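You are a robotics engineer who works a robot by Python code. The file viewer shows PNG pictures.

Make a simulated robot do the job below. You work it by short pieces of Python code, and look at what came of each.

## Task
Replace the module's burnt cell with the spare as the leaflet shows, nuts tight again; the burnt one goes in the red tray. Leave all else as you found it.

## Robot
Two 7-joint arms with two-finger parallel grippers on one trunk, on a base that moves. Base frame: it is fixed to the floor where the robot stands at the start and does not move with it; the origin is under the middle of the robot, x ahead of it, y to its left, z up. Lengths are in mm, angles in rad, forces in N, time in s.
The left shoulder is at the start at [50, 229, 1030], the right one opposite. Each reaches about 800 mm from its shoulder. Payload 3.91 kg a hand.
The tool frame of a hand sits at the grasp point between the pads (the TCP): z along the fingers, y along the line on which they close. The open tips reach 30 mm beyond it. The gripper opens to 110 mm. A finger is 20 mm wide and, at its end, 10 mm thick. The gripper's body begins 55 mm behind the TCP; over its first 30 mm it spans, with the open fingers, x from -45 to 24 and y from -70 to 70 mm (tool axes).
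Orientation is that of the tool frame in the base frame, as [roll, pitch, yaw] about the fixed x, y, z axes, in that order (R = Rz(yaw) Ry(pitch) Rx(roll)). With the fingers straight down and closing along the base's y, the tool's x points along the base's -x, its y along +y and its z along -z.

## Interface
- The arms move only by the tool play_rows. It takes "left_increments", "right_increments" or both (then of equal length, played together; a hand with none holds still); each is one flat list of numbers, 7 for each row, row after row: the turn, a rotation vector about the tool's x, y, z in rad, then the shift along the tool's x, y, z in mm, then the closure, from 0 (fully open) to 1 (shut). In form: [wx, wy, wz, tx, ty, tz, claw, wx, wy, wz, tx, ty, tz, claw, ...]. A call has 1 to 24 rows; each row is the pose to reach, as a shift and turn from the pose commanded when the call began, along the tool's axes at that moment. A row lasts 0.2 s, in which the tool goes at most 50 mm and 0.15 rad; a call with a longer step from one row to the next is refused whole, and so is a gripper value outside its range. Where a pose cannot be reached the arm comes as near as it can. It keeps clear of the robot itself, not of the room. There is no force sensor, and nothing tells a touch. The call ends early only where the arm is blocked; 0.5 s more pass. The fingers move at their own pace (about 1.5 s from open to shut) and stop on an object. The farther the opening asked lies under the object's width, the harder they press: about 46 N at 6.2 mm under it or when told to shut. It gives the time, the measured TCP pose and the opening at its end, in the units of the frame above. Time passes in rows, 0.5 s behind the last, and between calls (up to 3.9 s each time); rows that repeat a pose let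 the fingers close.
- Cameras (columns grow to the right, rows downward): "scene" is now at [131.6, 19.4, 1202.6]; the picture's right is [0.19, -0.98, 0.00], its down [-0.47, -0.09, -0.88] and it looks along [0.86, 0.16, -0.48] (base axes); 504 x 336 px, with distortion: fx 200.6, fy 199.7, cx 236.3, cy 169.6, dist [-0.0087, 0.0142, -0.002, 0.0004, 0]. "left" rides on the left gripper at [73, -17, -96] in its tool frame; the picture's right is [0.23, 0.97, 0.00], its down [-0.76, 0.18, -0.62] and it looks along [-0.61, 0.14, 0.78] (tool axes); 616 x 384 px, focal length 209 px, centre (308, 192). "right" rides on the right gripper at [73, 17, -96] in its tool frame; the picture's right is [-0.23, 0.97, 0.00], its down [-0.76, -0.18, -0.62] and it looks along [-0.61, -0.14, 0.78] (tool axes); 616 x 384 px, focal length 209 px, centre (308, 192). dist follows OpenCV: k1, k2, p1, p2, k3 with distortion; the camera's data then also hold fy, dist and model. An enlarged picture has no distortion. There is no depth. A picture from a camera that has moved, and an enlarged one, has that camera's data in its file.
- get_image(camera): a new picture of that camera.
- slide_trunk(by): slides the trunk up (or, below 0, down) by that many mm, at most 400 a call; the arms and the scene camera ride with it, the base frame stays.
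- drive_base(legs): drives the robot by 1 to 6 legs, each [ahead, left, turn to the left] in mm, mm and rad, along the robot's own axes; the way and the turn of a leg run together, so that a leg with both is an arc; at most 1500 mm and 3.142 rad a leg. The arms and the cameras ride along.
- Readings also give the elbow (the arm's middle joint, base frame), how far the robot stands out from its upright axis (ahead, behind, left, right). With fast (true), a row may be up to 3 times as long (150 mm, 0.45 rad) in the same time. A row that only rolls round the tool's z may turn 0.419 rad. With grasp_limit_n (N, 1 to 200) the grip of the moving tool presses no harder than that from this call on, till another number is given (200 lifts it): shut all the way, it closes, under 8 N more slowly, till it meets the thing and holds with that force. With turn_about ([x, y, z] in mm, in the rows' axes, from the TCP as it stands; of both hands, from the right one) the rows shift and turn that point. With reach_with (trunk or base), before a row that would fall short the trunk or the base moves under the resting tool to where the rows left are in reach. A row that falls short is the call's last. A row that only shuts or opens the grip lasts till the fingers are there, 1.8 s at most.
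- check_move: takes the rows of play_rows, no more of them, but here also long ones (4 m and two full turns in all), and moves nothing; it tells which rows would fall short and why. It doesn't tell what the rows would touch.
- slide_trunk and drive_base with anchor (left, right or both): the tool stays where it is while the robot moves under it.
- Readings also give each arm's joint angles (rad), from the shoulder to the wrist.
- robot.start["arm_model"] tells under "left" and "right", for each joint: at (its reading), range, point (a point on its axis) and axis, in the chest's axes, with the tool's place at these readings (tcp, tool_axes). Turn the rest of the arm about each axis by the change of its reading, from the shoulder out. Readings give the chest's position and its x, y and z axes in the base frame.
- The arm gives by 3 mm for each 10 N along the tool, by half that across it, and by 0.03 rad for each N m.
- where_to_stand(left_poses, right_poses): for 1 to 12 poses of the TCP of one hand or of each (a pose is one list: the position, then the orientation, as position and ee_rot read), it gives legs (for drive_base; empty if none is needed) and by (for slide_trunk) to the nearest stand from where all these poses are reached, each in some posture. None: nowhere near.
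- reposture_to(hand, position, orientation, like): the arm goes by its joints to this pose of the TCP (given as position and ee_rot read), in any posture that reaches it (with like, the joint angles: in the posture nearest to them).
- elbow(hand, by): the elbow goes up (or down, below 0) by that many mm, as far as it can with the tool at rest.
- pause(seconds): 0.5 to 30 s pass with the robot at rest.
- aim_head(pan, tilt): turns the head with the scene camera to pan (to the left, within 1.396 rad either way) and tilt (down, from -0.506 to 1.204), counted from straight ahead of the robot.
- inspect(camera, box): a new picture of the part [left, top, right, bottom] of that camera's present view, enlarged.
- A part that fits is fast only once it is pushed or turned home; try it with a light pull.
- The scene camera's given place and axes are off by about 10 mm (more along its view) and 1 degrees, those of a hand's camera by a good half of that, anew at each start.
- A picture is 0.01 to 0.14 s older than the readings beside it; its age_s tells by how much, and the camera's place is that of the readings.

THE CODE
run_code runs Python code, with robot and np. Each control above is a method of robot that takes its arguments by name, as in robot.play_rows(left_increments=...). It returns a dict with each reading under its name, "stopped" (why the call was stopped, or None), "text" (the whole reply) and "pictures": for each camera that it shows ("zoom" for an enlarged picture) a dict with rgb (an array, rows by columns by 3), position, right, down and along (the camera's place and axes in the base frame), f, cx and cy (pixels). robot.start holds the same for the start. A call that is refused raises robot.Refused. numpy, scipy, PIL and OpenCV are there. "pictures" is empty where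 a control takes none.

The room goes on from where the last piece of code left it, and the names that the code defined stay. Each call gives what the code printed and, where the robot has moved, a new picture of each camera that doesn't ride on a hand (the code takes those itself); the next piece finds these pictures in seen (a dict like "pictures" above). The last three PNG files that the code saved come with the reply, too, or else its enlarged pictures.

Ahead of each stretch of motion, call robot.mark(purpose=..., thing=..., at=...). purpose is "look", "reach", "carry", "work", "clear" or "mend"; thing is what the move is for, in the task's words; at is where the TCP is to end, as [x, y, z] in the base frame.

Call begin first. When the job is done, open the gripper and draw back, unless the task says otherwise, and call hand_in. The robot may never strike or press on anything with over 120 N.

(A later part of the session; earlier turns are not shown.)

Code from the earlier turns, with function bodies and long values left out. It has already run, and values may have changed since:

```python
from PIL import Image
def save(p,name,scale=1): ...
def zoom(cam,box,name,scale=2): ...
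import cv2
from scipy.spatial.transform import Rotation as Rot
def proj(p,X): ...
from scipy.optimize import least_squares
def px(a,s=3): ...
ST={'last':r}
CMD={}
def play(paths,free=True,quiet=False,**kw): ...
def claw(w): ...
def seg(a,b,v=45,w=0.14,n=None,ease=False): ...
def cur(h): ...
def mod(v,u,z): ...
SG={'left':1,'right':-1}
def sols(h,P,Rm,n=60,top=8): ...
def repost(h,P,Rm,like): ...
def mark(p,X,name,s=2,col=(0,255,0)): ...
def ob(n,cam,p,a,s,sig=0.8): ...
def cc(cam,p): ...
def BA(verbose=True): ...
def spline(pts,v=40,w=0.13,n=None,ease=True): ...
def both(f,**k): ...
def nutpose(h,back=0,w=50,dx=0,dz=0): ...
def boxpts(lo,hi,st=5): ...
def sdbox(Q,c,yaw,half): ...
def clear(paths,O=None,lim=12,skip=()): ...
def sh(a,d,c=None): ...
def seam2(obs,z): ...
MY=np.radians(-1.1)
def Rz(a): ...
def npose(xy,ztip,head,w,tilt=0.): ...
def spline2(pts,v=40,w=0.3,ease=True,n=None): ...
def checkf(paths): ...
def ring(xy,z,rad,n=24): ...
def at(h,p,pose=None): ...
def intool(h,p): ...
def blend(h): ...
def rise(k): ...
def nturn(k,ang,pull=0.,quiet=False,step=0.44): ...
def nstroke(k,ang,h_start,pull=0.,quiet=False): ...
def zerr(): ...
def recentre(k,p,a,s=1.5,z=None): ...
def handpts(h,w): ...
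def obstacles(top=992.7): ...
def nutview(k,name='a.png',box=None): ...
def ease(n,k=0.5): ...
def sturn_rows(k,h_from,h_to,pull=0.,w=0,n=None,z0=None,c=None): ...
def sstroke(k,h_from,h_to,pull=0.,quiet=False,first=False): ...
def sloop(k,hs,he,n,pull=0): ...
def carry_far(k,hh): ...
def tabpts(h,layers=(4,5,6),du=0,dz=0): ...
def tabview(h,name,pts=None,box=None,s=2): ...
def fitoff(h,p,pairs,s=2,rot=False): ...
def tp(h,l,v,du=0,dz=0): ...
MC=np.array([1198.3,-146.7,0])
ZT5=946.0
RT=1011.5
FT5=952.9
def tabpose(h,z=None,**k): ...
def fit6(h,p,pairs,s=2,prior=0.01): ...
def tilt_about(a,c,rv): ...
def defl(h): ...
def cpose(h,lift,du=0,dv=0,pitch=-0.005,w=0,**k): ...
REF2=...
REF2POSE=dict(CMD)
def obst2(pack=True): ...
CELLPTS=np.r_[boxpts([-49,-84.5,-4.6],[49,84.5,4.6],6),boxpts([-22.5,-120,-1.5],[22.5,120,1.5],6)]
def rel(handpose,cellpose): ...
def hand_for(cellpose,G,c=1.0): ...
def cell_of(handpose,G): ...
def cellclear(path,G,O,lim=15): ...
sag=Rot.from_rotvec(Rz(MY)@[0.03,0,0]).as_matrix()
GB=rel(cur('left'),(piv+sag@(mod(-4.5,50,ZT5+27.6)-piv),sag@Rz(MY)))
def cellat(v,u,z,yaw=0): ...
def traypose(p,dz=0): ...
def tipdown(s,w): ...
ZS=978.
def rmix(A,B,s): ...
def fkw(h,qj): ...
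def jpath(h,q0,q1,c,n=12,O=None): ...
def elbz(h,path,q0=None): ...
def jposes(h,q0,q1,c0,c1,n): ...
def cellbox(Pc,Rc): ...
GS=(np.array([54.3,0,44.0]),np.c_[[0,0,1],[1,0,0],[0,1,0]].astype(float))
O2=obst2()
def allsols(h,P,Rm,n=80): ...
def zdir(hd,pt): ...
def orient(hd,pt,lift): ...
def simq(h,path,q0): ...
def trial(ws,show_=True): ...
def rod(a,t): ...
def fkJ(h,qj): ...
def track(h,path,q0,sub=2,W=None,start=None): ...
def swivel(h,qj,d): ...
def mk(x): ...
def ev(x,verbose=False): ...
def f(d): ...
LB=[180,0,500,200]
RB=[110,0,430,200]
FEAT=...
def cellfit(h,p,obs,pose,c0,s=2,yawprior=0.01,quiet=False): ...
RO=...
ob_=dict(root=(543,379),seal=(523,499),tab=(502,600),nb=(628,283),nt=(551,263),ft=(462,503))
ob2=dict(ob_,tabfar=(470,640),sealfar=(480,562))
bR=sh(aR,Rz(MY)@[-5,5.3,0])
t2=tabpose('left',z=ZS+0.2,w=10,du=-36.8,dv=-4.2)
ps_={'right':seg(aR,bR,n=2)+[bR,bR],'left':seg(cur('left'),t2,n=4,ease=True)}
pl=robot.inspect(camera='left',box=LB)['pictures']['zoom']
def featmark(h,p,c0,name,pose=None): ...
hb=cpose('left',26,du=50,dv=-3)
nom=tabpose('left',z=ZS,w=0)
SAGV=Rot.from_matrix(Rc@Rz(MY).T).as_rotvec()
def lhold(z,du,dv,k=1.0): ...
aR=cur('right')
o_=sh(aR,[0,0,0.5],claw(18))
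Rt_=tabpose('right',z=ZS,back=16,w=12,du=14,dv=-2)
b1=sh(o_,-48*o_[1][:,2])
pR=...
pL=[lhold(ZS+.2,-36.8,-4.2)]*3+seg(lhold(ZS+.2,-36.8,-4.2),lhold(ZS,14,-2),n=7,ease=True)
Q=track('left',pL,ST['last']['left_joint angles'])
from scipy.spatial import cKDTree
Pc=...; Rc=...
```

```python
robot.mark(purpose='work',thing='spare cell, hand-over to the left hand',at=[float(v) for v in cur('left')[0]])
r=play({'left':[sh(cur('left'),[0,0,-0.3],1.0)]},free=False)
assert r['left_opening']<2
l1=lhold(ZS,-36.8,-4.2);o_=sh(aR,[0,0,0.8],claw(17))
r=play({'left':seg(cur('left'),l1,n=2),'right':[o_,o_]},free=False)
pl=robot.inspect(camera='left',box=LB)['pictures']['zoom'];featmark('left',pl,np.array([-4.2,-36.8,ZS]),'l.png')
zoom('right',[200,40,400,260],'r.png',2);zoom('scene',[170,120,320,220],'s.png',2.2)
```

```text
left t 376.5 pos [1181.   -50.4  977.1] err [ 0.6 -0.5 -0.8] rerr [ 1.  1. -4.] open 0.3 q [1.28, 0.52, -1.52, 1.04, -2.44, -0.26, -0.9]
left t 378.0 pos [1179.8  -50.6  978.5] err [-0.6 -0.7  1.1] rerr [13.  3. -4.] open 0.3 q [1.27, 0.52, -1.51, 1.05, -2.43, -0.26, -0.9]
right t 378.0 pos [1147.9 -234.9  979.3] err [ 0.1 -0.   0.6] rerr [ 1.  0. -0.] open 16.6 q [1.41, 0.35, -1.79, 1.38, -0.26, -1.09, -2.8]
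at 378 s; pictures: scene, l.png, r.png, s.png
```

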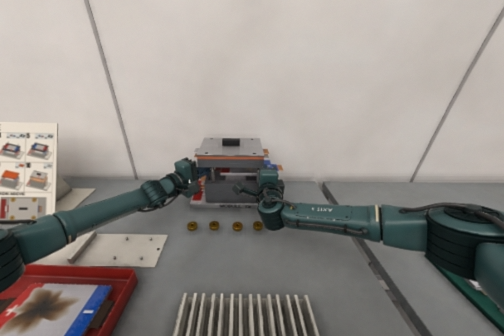

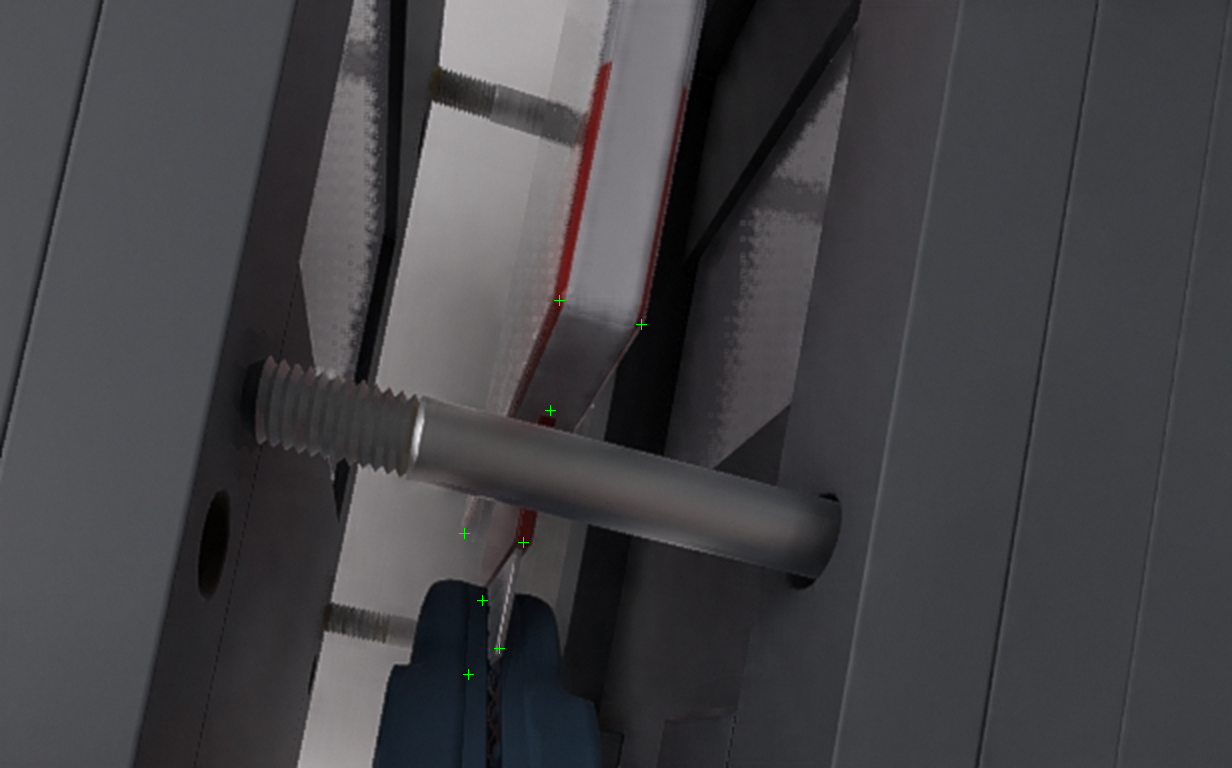

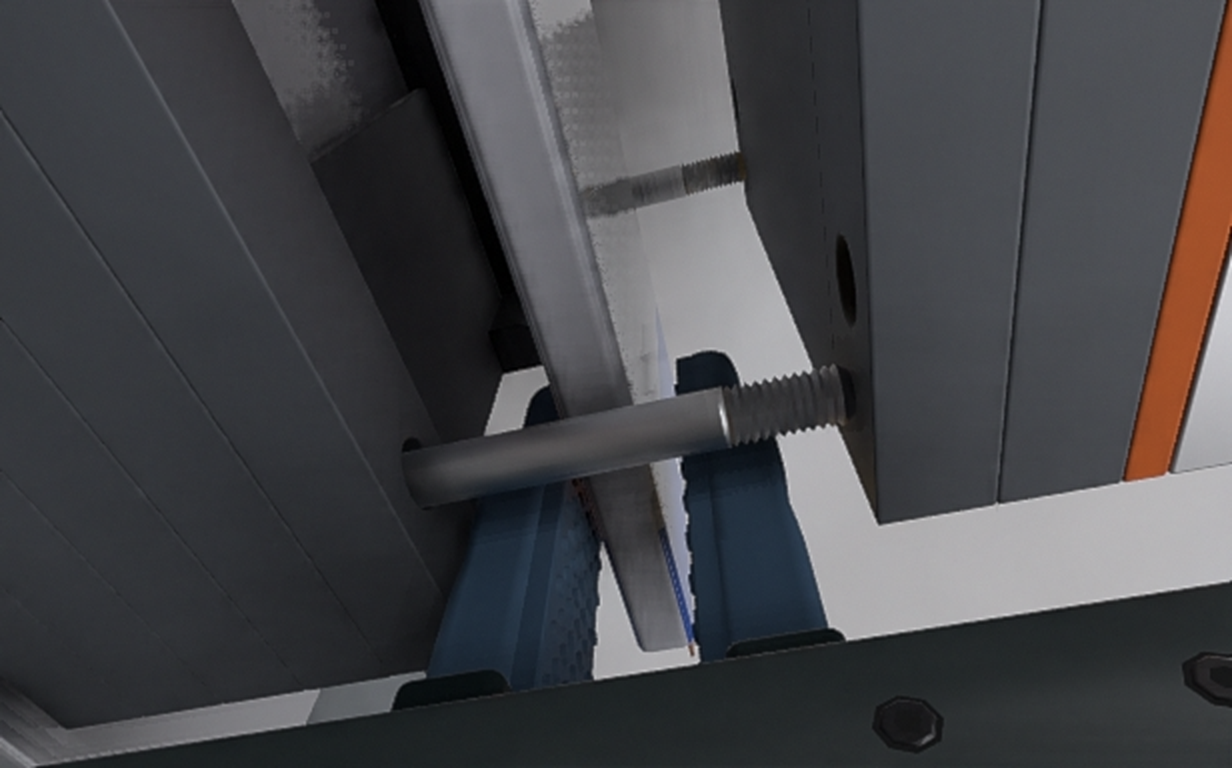

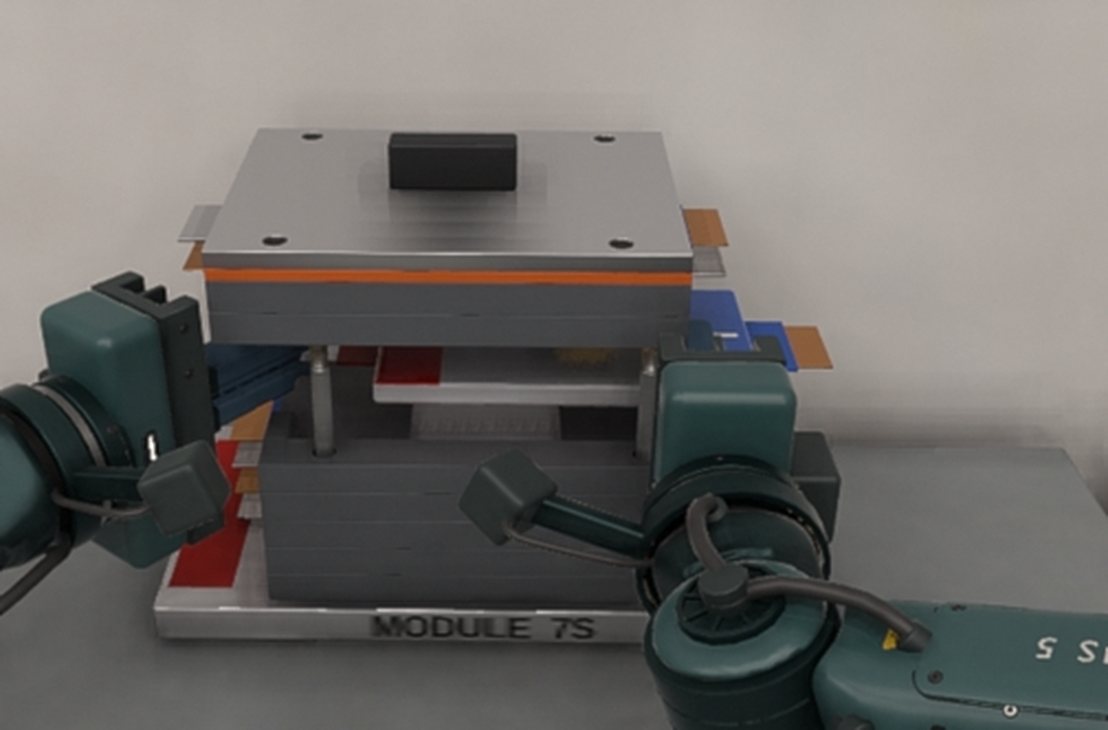

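```python
aR=cur('right');b0=sh(aR,[0,0,-0.9]);b1=sh(b0,-48*b0[1][:,2])
pR=[b0]+seg(b0,b1,n=3)+spline([b1,(b1[0]+[-8,-25,0],rmix(b1[1],Rt_[1],0.35),claw(16)),tabpose('right',z=ZS,back=45,w=12,du=14,dv=-2),sh(Rt_,-6*Rt_[1][:,2])],v=30,w=0.125)
l2=lhold(ZS,-36.8,-4.2,1.45)
pL=[l2]*4+seg(l2,lhold(ZS,14,-1,1.35),n=7,ease=True)
Q=track('right',pR,ST['last']['right_joint angles']);print(Q[:,7].round(),Q[-1].round(2).tolist());assert Q[:,7].min()>1020
clear({'left':pL,'right':pR},O2)
robot.mark(purpose='reach',thing='spare cell, - tab',at=[float(v) for v in tabpose('right',z=ZS,du=14)[0]])
r=play({'left':pL,'right':pR},free=False);print(r['right_elbow'])
pl=robot.inspect(camera='left',box=LB)['pictures']['zoom'];featmark('left',pl,np.array([-1,14,ZS]),'l.png')
pr=robot.inspect(camera='right',box=RB)['pictures']['zoom'];featmark('right',pr,np.array([-1,14,ZS]),'r.png')
ps=zoom('scene',[180,130,290,200],'s.png',2.5)
```

```text
[1069. 1069. 1069. 1068. 1072. 1076. 1081. 1081. 1071. 1043. 1067. 1068.] [1.38, 0.61, -1.73, 1.18, -1.92, -0.31, -1.28, 1067.79, 0.0]
clearance {('left', 'fingers', 'stack'): (9.1, 0), ('left', 'body', 'pack'): (4.8, 0), ('right', 'fingers', 'stack'): (1.4, 0), ('right', 'fingers', 'rodFR'): (3.8, 0), ('right', 'fingers', 'pack'): (10.2, 1)}
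left t 380.9 pos [1185.     0.5  979.5] err [ 0.4 -0.3  2.3] rerr [13. -2. -2.] open 0.3 q [1.33, 0.59, -1.61, 1.02, -2.45, -0.38, -0.79]
right t 380.9 pos [1160.2 -279.9  978. ] err [-1.1 -0.5  0. ] rerr [ 1. -6.  4.] open 11.8 q [1.45, 0.6, -1.84, 1.19, -1.82, -0.37, -1.31]
[765.8, -540.9, 1081.9]
at 381 s; pictures: scene, l.png, r.png, s.png
```

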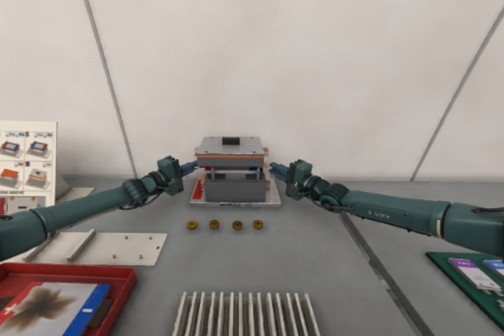

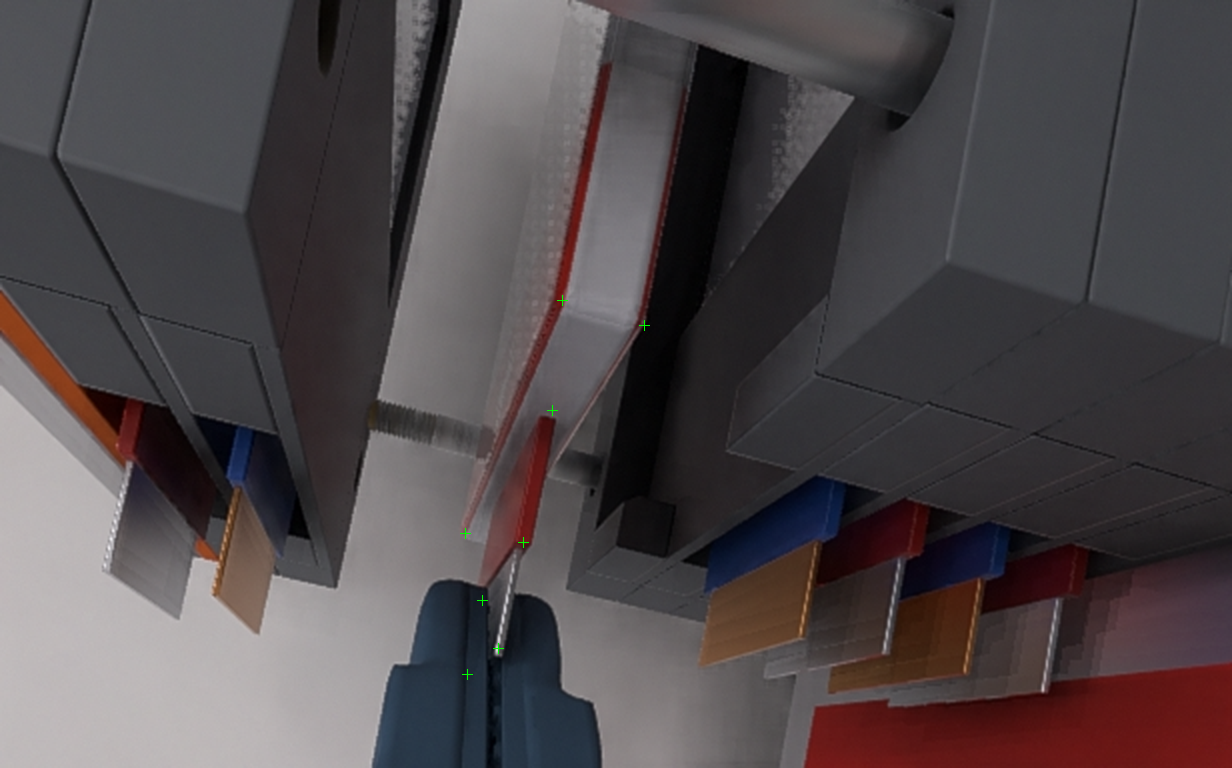

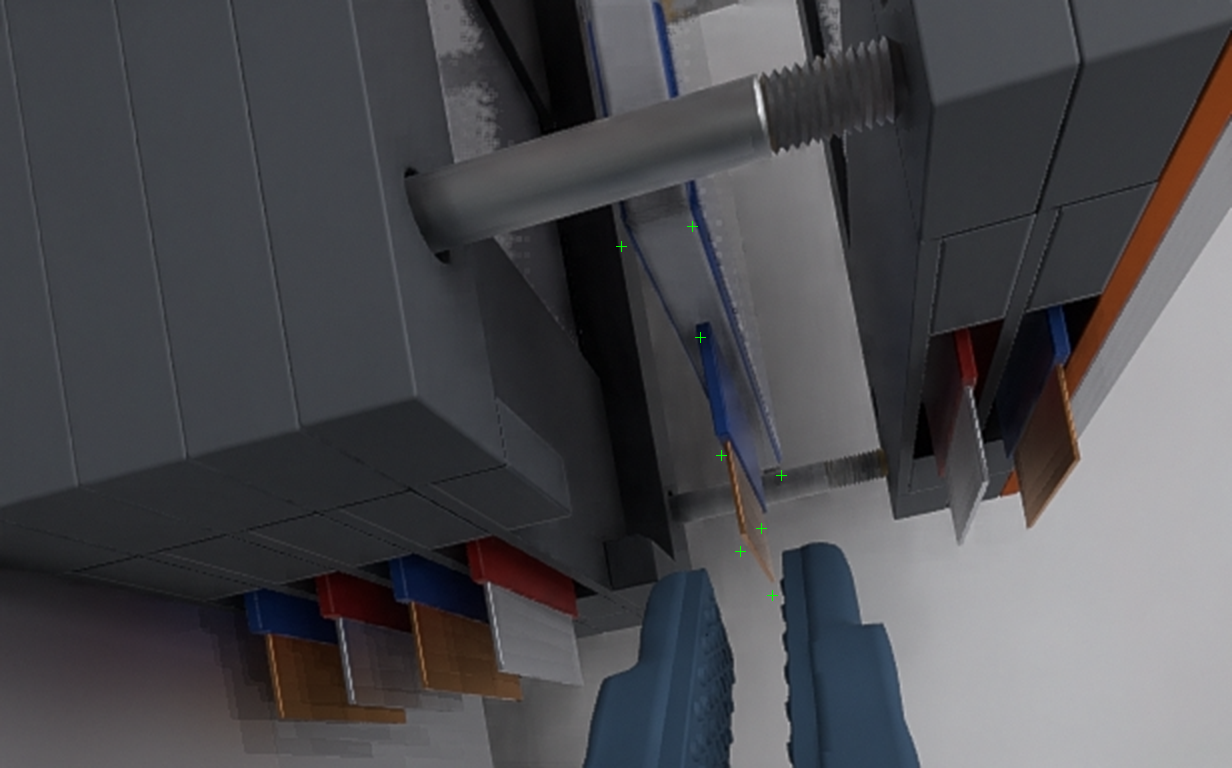

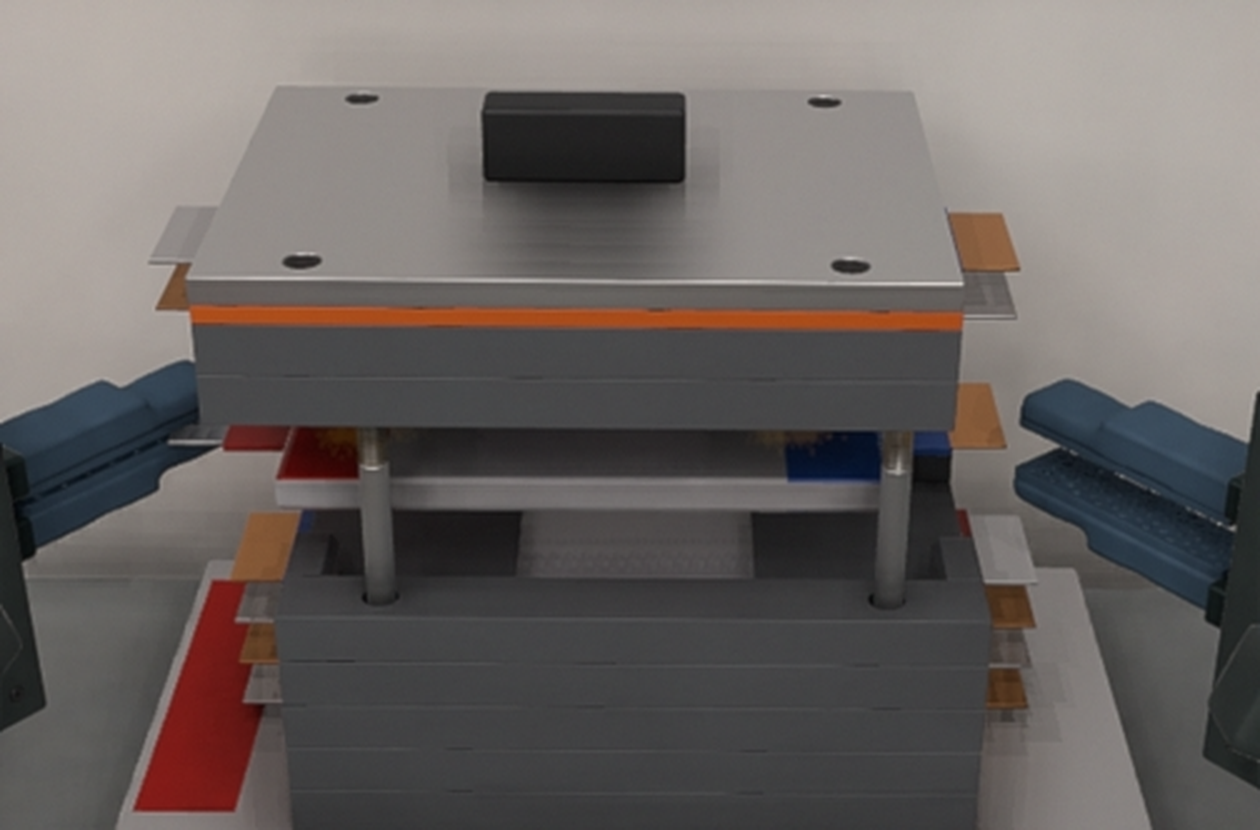

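```python
obR=dict(root=(703,324),seal=(722,438),tab=(742,532),nb=(624,222),nt=(694,207))
dR_=cellfit('right',pr,obR,CMD['right'],np.array([0,14,ZS]))
dR2=cellfit('right',pr,dict(obR,tabfar=(772,580),sealfar=(763,510),ft=(779,461)),CMD['right'],np.array([0,14,ZS]))
obL=dict(root=(547,417),seal=(524,547),tab=(498,655),nb=(641,325),nt=(561,303),ft=(464,537))
dL_=cellfit('left',pl,obL,CMD['left'],np.array([0,14,ZS]))
HV,HU=72.25,97.7
def stackpts(h,**k):
    s=SG[h];T_={'f5':(-HV,HU,FT5),'f4':(-HV,HU,FT5-14.53),'f3':(-HV,HU,FT5-29.06),'f2':(-HV,HU,FT5-43.59),'f5far':(HV,HU,FT5),'holeF':(-61.8,70,FT5),'holeB':(61.8,70,FT5)}
    for l in (1,2,3,4): T_['t%dn'%l]=(-20,120,ZT5+(l-5)*14.54);T_['t%df'%l]=(20,120,ZT5+(l-5)*14.54)
    return [(mod(T_[n][0],s*T_[n][1],T_[n][2]),b) for n,b in k.items()]
PF={'b':(-HV,HU,0),'m':(-HV,HU,14.53),'t':(-HV,HU,29.06),'bfar':(HV,HU,0),'t6n':(-20,120,7.63),'t6f':(20,120,7.63),'t7n':(-20,120,22.17),'t7f':(20,120,22.17),'holeF':(-61.8,70,0)}
def posefit(h,p,pose,pairs,s=2,pp=3,pr_=0.01):
    P0,R0_=pose[:2];X=np.array([a for a,b in pairs]);U=np.array([px(b,s) for a,b in pairs])
    mk_=lambda d:(P0+d[:3],Rot.from_rotvec(d[3:]).as_matrix()@R0_)
    f=lambda d:np.r_[(proj(at(h,p,mk_(d)),X)-U).ravel()/0.7,d[:3]/pp,d[3:]/pr_]
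    s_=least_squares(f,np.zeros(6),x_scale=[1,1,1,.01,.01,.01]);print(h,'hand off',s_.x[:3].round(2).tolist(),'rot',np.round(s_.x[3:]*1000),'rms',np.sqrt(np.mean((s_.fun[:-6]*0.7)**2)).round(2));return mk_(s_.x)
def packfit(h,p,pose,obs,c0,s=2,rp=0.004):
    c=at(h,p,pose);X=np.array([PF[k] for k in obs],float)*[1,SG[h],1];U=np.array([px(b,s) for b in obs.values()]);e0=np.array([0,SG[h]*100,0.])
    f=lambda d:np.r_[(proj(c,np.array([mod(*y) for y in Rot.from_rotvec(d[3:]).apply(X-e0)+e0+d[:3]+c0]))-U).ravel()/0.7,d[3:]/rp]
    s_=least_squares(f,np.zeros(6),x_scale=[1,1,1,.01,.01,.01]);print(h,'pack end off',s_.x[:3].round(2).tolist(),'rot',np.round(s_.x[3:]*1000),'res',np.round(s_.fun[:-3]*0.7,1).tolist());return s_.x
PR_=posefit('right',pr,CMD['right'],stackpts('right',f5=(415,398),f4=(301,426),f3=(188,457),f2=(79,484),t4n=(501,671),t4f=(582,685),t3n=(426,688),t3f=(521,700),t2n=(352,703),t1n=(283,718),holeF=(429,216),holeB=(673,507)))
packfit('right',pr,PR_,dict(b=(932,104),m=(1080,62),bfar=(894,518),t6n=(985,484),t6f=(961,543),t7n=(1077,460),t7f=(1029,527)),np.array([0,14,RT]))
cellfit('right',pr,dict(obR,tabfar=(772,580),sealfar=(763,510),ft=(779,461)),PR_,np.array([0,14,ZS]))
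PL_=posefit('left',pl,CMD['left'],stackpts('left',f5=(948,261),f4=(1088,300),f3=(1222,340),f5far=(567,588),t4n=(804,638),t4f=(699,665),t3n=(888,653),t3f=(764,677),t2n=(968,673),t2f=(829,691),t1n=(1045,692),t1f=(888,706),holeF=(921,67)))
packfit('left',pl,PL_,dict(b=(246,211),m=(57,158),bfar=(335,587),t6n=(215,596),t6f=(259,633),t7n=(106,572),t7f=(179,618)),np.array([0,14,RT]))
cellfit('left',pl,obL,PL_,np.array([0,14,ZS]))
```

```text
right cell end off (v,u,z) [-0.29, 2.83, 0.61] rot [ 1.  1. -9.] res [-0.4, -1.5, 0.3, -0.2, -0.4, 0.6, 0.1, 1.6, 0.3, -0.7]
right cell end off (v,u,z) [-0.06, 3.4, 0.62] rot [-0.  2.  5.] res [-0.6, -2.3, 0.4, -0.7, -0.2, 0.1, 0.1, 1.8, 0.3, -0.5, 0.0, -0.2, -0.9, 1.6, 0.9, 0.2]
left cell end off (v,u,z) [-2.0, 1.18, 0.06] rot [-8.  2.  6.] res [1.5, -1.4, -0.8, 0.2, -0.1, -0.2, 0.6, 1.1, -0.9, -0.2, -0.3, 0.4]
right hand off [-1.76, -3.15, 0.44] rot [10.  7. -3.] rms 1.02
right pack end off [-1.93, -0.93, -0.04] rot [-1.  6. -2.] res [-1.0, 1.1, 1.2, -0.6, 1.4, -0.1, -0.6, -1.2, -1.0, 0.2, -0.0, 0.1, 0.3, 0.4]
right cell end off (v,u,z) [-1.66, 0.11, 1.29] rot [5. 8. 2.] res [-0.7, -2.3, 0.5, -0.7, 0.1, 0.0, -0.1, 2.0, 0.1, -0.5, 0.2, -0.2, -0.8, 1.6, 0.9, 0.2]
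left hand off [1.23, -1.47, 1.08] rot [19. 11. -7.] rms 1.21
left pack end off [1.18, -0.49, 0.19] rot [ 0.  8. -2.] res [0.8, 0.8, -1.1, -0.4, -0.8, -0.1, 0.7, -0.9, -1.2, 1.2, 1.6, -0.7, -0.5, 0.3]
left cell end off (v,u,z) [-0.8, -0.4, 0.44] rot [ 2. 10.  1.] res [1.2, -1.5, -0.6, 0.2, 0.6, -0.2, 0.5, 0.9, -1.0, -0.0, -1.0, 0.5]
at 381 s; pictures: none, as the robot has not moved
```

```python
t3=tabpose('right',z=ZS+0.6+0.5,w=11,du=14+3.0+1.58,dv=-0.2-2.77)
print(t3[0],cur('right')[0]);clear({'right':[t3]},O2)
r=play({'right':seg(cur('right'),t3,n=4,ease=True)},free=False)
pr=robot.inspect(camera='right',box=RB)['pictures']['zoom'];mark(pr,np.array([[0,0,0.]]),'r.png',2)
im=np.array(Image.open('r.png'))
for u_,v_ in RO['right'].values(): cv2.drawMarker(im,(u_,v_),(0,255,0),cv2.MARKER_CROSS,10,1)
Image.fromarray(im).save('r.png')
```

```text
[1177.6 -261.   979.1] [1161.3 -279.4  978. ]
clearance {('right', 'fingers', 'stack'): (7.9, 0)}
right t 381.9 pos [1176.4 -262.7  979.5] err [-1.2 -1.7  0.4] rerr [ 3. -7.  4.] open 11.8 q [1.46, 0.51, -1.85, 1.09, -1.83, -0.37, -1.26]
at 382 s; pictures: scene, r.png
```

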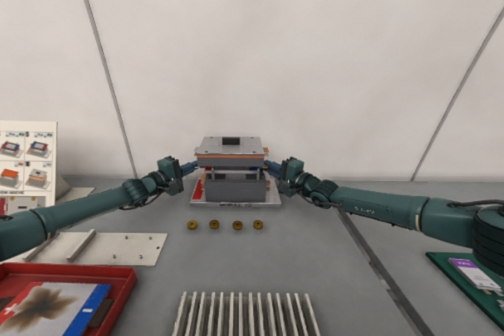

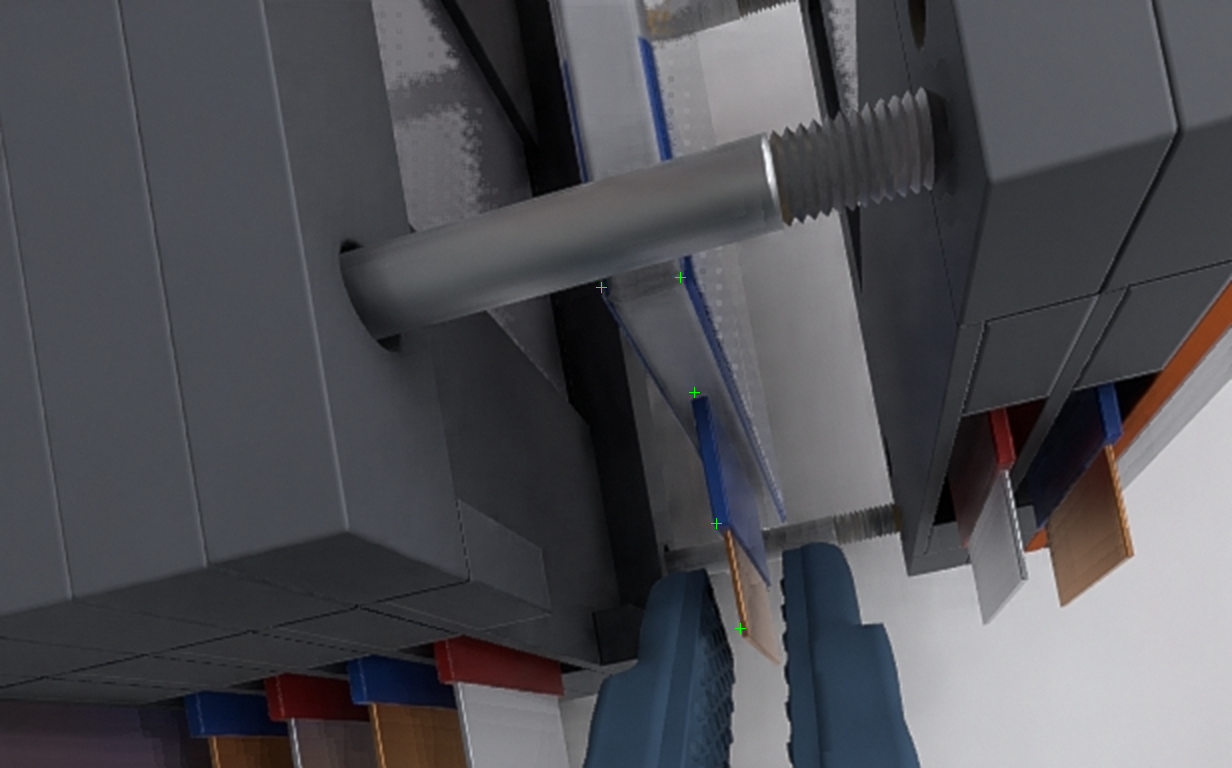

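```python
robot.mark(purpose='work',thing='spare cell, - tab',at=[float(v) for v in t3[0]])
g_=sh(cur('right'),[0,0,0.6],1.0)
r=play({'right':[sh(g_,[0,0,0],claw(9)),g_]},free=False);assert r['right_opening']<2
BASE={'left':tabpose('left',z=ZS+0.2,w=0,du=14,dv=-1),'right':sh(g_,[0,0,-0.9])}
def kpose(h,v,u,z,yaw=0,pitch=0):
    """both-hand pose: offsets from BASE (cell at about v=-1,u=14,z=ZS+0.7)"""
    a=sh(BASE[h],Rz(MY)@[v,u,z]);c=mod(v,u+14,ZS+z)
    return tilt_about(a,c,Rz(MY)@[0,pitch,yaw])
robot.mark(purpose='carry',thing='spare cell under the pack',at=[float(v) for v in kpose('left',0,0,20)[0]])
r=play({h:seg(cur(h),kpose(h,0,0,4),n=2)+seg(kpose(h,0,0,4),kpose(h,0,0,19.5),n=3) for h in SG},free=False)
N_={'left':robot.inspect(camera='left',box=LB)['pictures']['zoom'],'right':robot.inspect(camera='right',box=RB)['pictures']['zoom'],'S':robot.inspect(camera='scene',box=[180,130,290,200])['pictures']['zoom']}
NP_={h:CMD[h] for h in SG}
save(N_['left'],'l.png',2);save(N_['right'],'r.png',2);save(N_['S'],'s.png',2.5)
```

```text
right t 382.7 pos [1177.7 -261.3  979.4] err [ 0.1 -0.3 -0.3] rerr [ 3. -4.  2.] open 1.9 q [1.46, 0.51, -1.85, 1.09, -1.83, -0.37, -1.26]
left t 385.0 pos [1185.2    1.1  998.3] err [0.6 0.3 0.6] rerr [-4. -2. -5.] open 0.2 q [1.39, 0.61, -1.65, 1.05, -2.46, -0.35, -0.75]
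right t 385.0 pos [1176.9 -261.4  998.5] err [-0.7 -0.4  0.2] rerr [-1. -3.  0.] open 1.9 q [1.49, 0.53, -1.84, 1.12, -1.82, -0.32, -1.27]
at 385 s; pictures: scene, l.png, r.png, s.png
```

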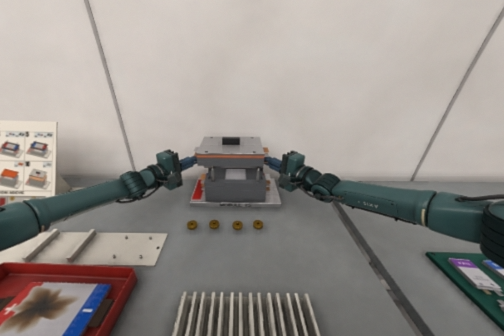

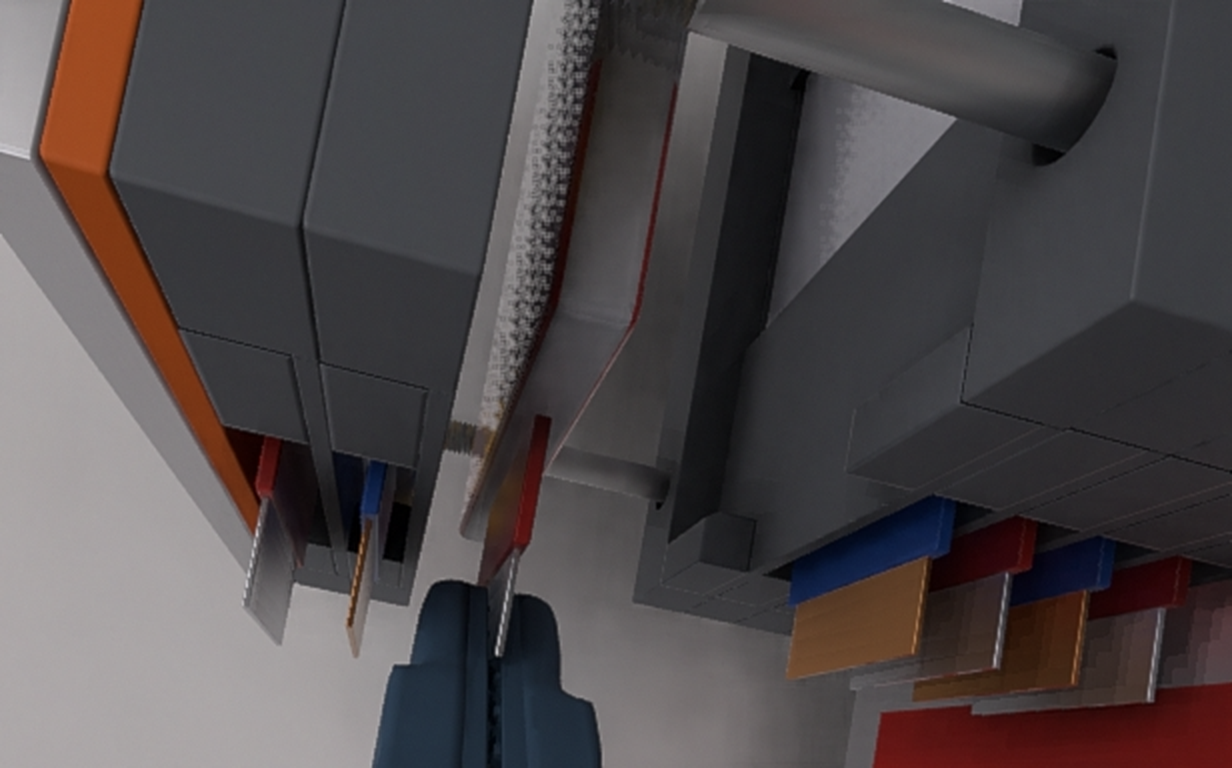

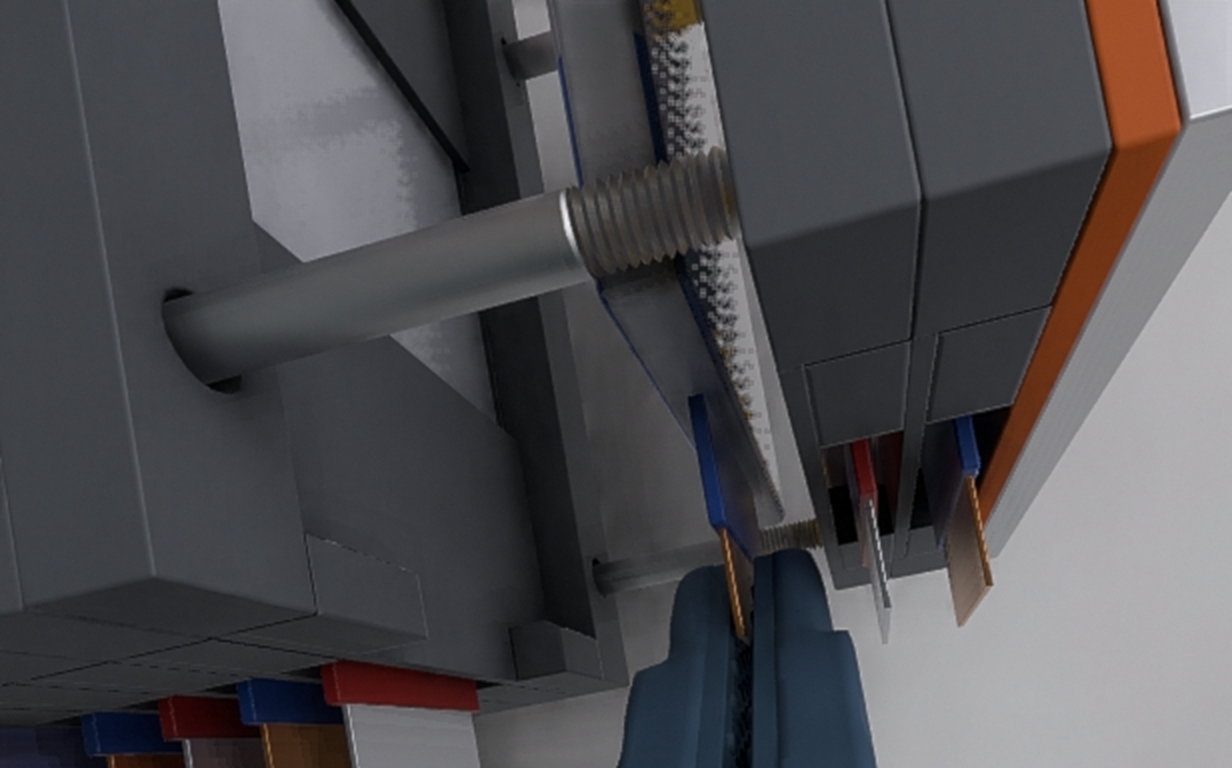

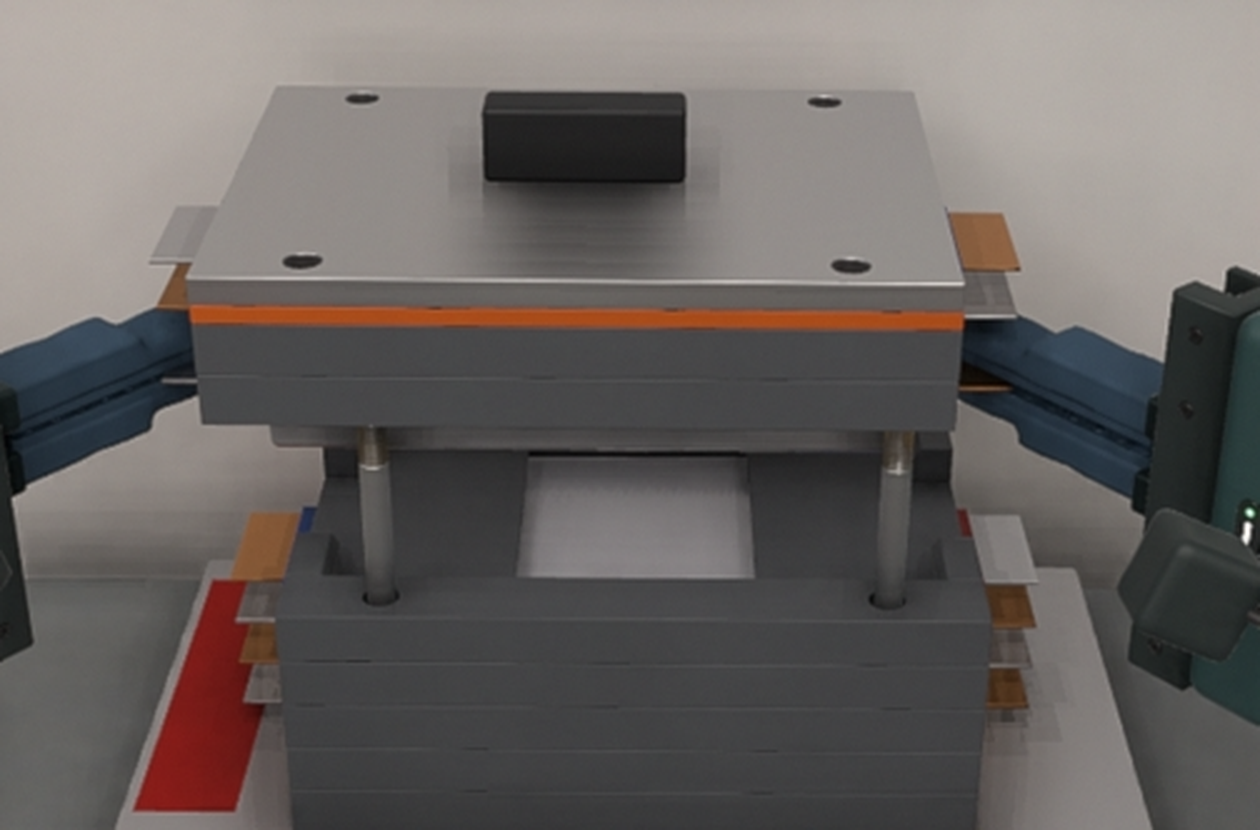

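```python
SF={'f5':(-HV,HU,FT5),'f4':(-HV,HU,FT5-14.53),'f3':(-HV,HU,FT5-29.06),'f2':(-HV,HU,FT5-43.59),'f5far':(HV,HU,FT5),'holeF':(-61.8,70,FT5),'holeB':(61.8,70,FT5),'holeBo':(61.8,-70,FT5)}
for l in (1,2,3,4): SF['t%dn'%l]=(-20,120,ZT5+(l-5)*14.54);SF['t%df'%l]=(20,120,ZT5+(l-5)*14.54)
VW=[]
def view(h,p,pose,S,Pk,pkid,C,cid): VW.append(dict(h=h,p=p,pose=pose,S=S,P=Pk,pk=pkid,C=C,c=cid))
view('left',REF2['left'],REF2POSE['left'],dict(f5=(1145,320),f5far=(644,604),t4n=(927,657),t4f=(798,681),t3n=(1007,670),t3f=(861,691),t2n=(1084,686),t2f=(922,701),t1n=(1160,702),t1f=(982,715),holeF=(1086,126)),dict(b=(513,302),m=(343,259),t=(157,210),bfar=(420,609),t6n=(371,635),t6f=(373,662),t7n=(271,616),t7f=(299,651)),'park',RO['left'],'old')
view('right',REF2['right'],REF2POSE['right'],dict(f5=(103,557),f5far=(612,681),holeF=(158,320),holeB=(582,571),holeBo=(494,54)),dict(b=(707,218),m=(882,166),t=(1070,118),bfar=(818,584),t6n=(866,592),t6f=(865,635),t7n=(966,572),t7f=(945,617)),'park',RO['right'],'old')
view('left',pl,PL_,dict(f5=(948,261),f4=(1088,300),f3=(1222,340),f5far=(567,588),t4n=(804,638),t4f=(699,665),t3n=(888,653),t3f=(764,677),t2n=(968,673),t2f=(829,691),t1n=(1045,692),t1f=(888,706),holeF=(921,67)),dict(b=(246,211),m=(57,158),bfar=(335,587),t6n=(215,596),t6f=(259,633),t7n=(106,572),t7f=(179,618)),'park',obL,'low')
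view('right',pr,t3,dict(f5=(347,531),f4=(206,565),f3=(72,598),holeF=(371,295),holeB=(667,559)),dict(b=(990,180),m=(1178,131),bfar=(908,574),t6n=(1024,577),t6f=(986,623),t7n=(1131,554),t7f=(1062,606)),'park',dict(root=(701,398),seal=(723,528),tab=(746,635),nb=(608,290),nt=(688,279),ft=(784,519),tabfar=(780,664),sealfar=(768,584)),'low')
view('left',N_['left'],NP_['left'],dict(f5=(1133,301),f5far=(634,601),t4n=(917,652),t4f=(789,678),t3n=(998,666),t3f=(851,689),t2n=(1076,684),t2f=(914,700),t1n=(1152,700),t1f=(973,714),holeF=(1076,106)),dict(b=(480,274),m=(304,226),t=(110,174),bfar=(408,605),t6n=(350,624),t6f=(356,657),t7n=(247,609),t7f=(280,644)),'park',dict(root=(543,416),seal=(522,548),tab=(498,654),nb=(634,321),nt=(555,301),ft=(462,535)),'now')
view('right',N_['right'],NP_['right'],dict(f5=(154,576),f4=(22,611),f5far=(627,686),holeF=(202,340),holeB=(598,577),holeBo=(514,62)),dict(b=(746,246),m=(920,197),t=(1112,149),bfar=(835,589),t6n=(887,606),t6f=(886,643),t7n=(989,584),t7f=(961,626)),'park',dict(root=(696,396),seal=(718,527),tab=(741,637),nb=(600,289),nt=(683,275),ft=(783,519)),'now')
BOD={('P','park'):(0,14,RT),('C','old'):(0,14,998),('C','low'):(0,14,978),('C','now'):(0,14,998)}
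RMY=Rz(MY)
def bundle(VW,BOD,quiet=False):
    keys=list(BOD);nv=len(VW);nb=len(keys);tabs=['t1','t2','t3','t4','t6','t7']
    def f(x,res=False):
        cam=x[:6*nv].reshape(nv,6);bod=x[6*nv:6*nv+6*nb].reshape(nb,6);tb=x[6*nv+6*nb:-4].reshape(6,3);dm=x[-4:];out=[]
        for w,d in zip(VW,cam):
            h=w['h'];c=at(h,w['p'],(w['pose'][0]+d[:3],Rot.from_rotvec(d[3:]/1000).as_matrix()@w['pose'][1]));X=[];U=[]
            for kind,tab,obs,key in(('S',SF,w['S'],None),('P',PF,w['P'],('P',w['pk'])),('C',FEAT,w['C'],('C',w['c']))):
                if not obs: continue
                Y=np.array([tab[k] for k in obs],float)
                for i,k in enumerate(obs):
                    if abs(Y[i,1]-HU)<.01: Y[i,0]+=np.sign(Y[i,0])*dm[0];Y[i,1]+=dm[1]
                    if abs(abs(Y[i,0])-61.8)<.01: Y[i,0]+=np.sign(Y[i,0])*dm[2];Y[i,1]+=np.sign(Y[i,1])*dm[3]
                Y[:,1]*=SG[h]
                for i,k in enumerate(obs):
                    if k[:2] in tabs: t_=tb[tabs.index(k[:2])];Y[i]+=[t_[0]+t_[2]*SG[h],t_[1],0]
                if key: b=bod[keys.index(key)];Y=Rot.from_rotvec(b[3:]/1000).apply(Y)+b[:3]+BOD[key]
                X.append(Y);U+=[px(b_,2) for b_ in obs.values()]
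            out.append((proj(c,np.concatenate(X)@RMY.T+MC)-np.array(U)).ravel())
        if res: return out
        return np.r_[np.concatenate(out)/0.7,(cam/[3,3,3,10,10,10]).ravel(),(bod/[9,9,9,10,10,20]).ravel(),(tb/[0.7,0.7,0.5]).ravel(),dm/0.5]
    s_=least_squares(f,np.zeros(6*nv+6*nb+18+4));x=s_.x;sd=np.sqrt(np.diag(np.linalg.inv(s_.jac.T@s_.jac)))
    B={}
    for i,k in enumerate(keys):
        j=6*nv+6*i;B[k]=x[j:j+6]+np.r_[BOD[k],0,0,0];print(k,B[k][:3].round(2).tolist(),'rot',B[k][3:].round(1).tolist(),'sd',sd[j:j+6].round(1).tolist())
    if not quiet:
        print('cams',x[:6*nv].reshape(nv,6).round(1).tolist());print('tabs',x[6*nv+6*nb:-4].reshape(6,3).round(1).tolist(),'dims',x[-4:].round(2).tolist())
    print('rms',[np.sqrt(np.mean(o**2)).round(2) for o in f(x,True)]);return B
B=bundle(VW,BOD)
```

```text
('P', 'park') [-0.5, 14.41, 1012.63] rot [-1.5, 2.2, -5.5] sd [0.1, 0.1, 0.1, 1.1, 1.4, 0.9]
('C', 'old') [-0.64, 13.09, 1001.76] rot [-1.4, 11.3, 1.1] sd [0.3, 0.2, 0.2, 1.2, 3.1, 2.0]
('C', 'low') [-2.3, 14.08, 979.9] rot [-5.3, 3.2, -5.1] sd [0.2, 0.1, 0.1, 1.0, 2.3, 1.6]
('C', 'now') [-2.05, 14.1, 998.86] rot [-3.1, 9.9, -10.0] sd [0.2, 0.2, 0.1, 1.1, 2.6, 1.8]
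cams [[-1.2, -1.1, 3.7, -4.7, 3.4, -9.2], [-2.4, 0.7, 4.4, 1.9, -0.7, 0.2], [-0.4, 0.4, 0.5, -8.2, -6.6, -4.3], [-1.8, -2.0, 0.6, 4.8, -3.1, -0.8], [1.7, -0.9, 0.6, -10.2, 4.7, -13.2], [-1.2, -1.8, 1.1, -0.4, 6.0, -1.7]]
tabs [[0.7, -0.8, 0.3], [0.8, -0.9, 0.4], [0.9, -0.8, 0.5], [1.1, -0.2, 0.5], [-0.6, -0.3, 0.5], [-0.5, 0.0, 0.4]] dims [-0.32, -0.24, -0.51, -0.72]
rms [np.float64(0.73), np.float64(1.28), np.float64(0.95), np.float64(1.14), np.float64(0.73), np.float64(1.07)]
at 385 s; pictures: none, as the robot has not moved
```

```python
k0=(1.6,-0.2);
def kp(v,u,z,yaw,pitch): return {h:kpose(h,v,u,z,yaw,pitch) for h in SG}
def kmove(tgts,ns,**k):
    ps={h:[] for h in SG};prev={h:cur(h) for h in SG}
    for t_,n_ in zip(tgts,ns):
        g=kp(*t_)
        for h in SG: ps[h]+=seg(prev[h],g[h],n=n_,ease=n_>2);prev[h]=g[h]
    global KS;KS=list(tgts[-1])
    return play(ps,free=False,**k)
def three(tag=''):
    global N_,NP_
    N_={'left':robot.inspect(camera='left',box=LB)['pictures']['zoom'],'right':robot.inspect(camera='right',box=RB)['pictures']['zoom'],'S':robot.inspect(camera='scene',box=[180,130,290,200])['pictures']['zoom']}
    NP_={h:CMD[h] for h in SG};save(N_['left'],'l.png',2);save(N_['right'],'r.png',2);save(N_['S'],'s.png',2.5)
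robot.mark(purpose='carry',thing='spare cell with the upper layers, onto the rods',at=[float(v) for v in kpose('left',2,-14.5,-31)[0]])
r=kmove([(1.6,-0.2,24,0.006,-0.007),(1.6,-0.2,33.5,0.006,-0.007),(2.1,-14.6,33.5,0.009,-0.007)],[2,5,5])
three()
```

```text
left t 388.6 pos [1186.   -14.4 1010.2] err [ 0.8 -0.5 -1.4] rerr [ 3. -0.  2.] open 0.2 q [1.39, 0.61, -1.6, 1.1, -2.44, -0.27, -0.8]
right t 388.6 pos [1181.  -276.7 1008.7] err [ 0.5 -0.9 -3.5] rerr [-8.  4. -3.] open 1.9 q [1.54, 0.55, -1.9, 1.12, -1.88, -0.35, -1.16]
at 389 s; pictures: scene, l.png, r.png, s.png
```

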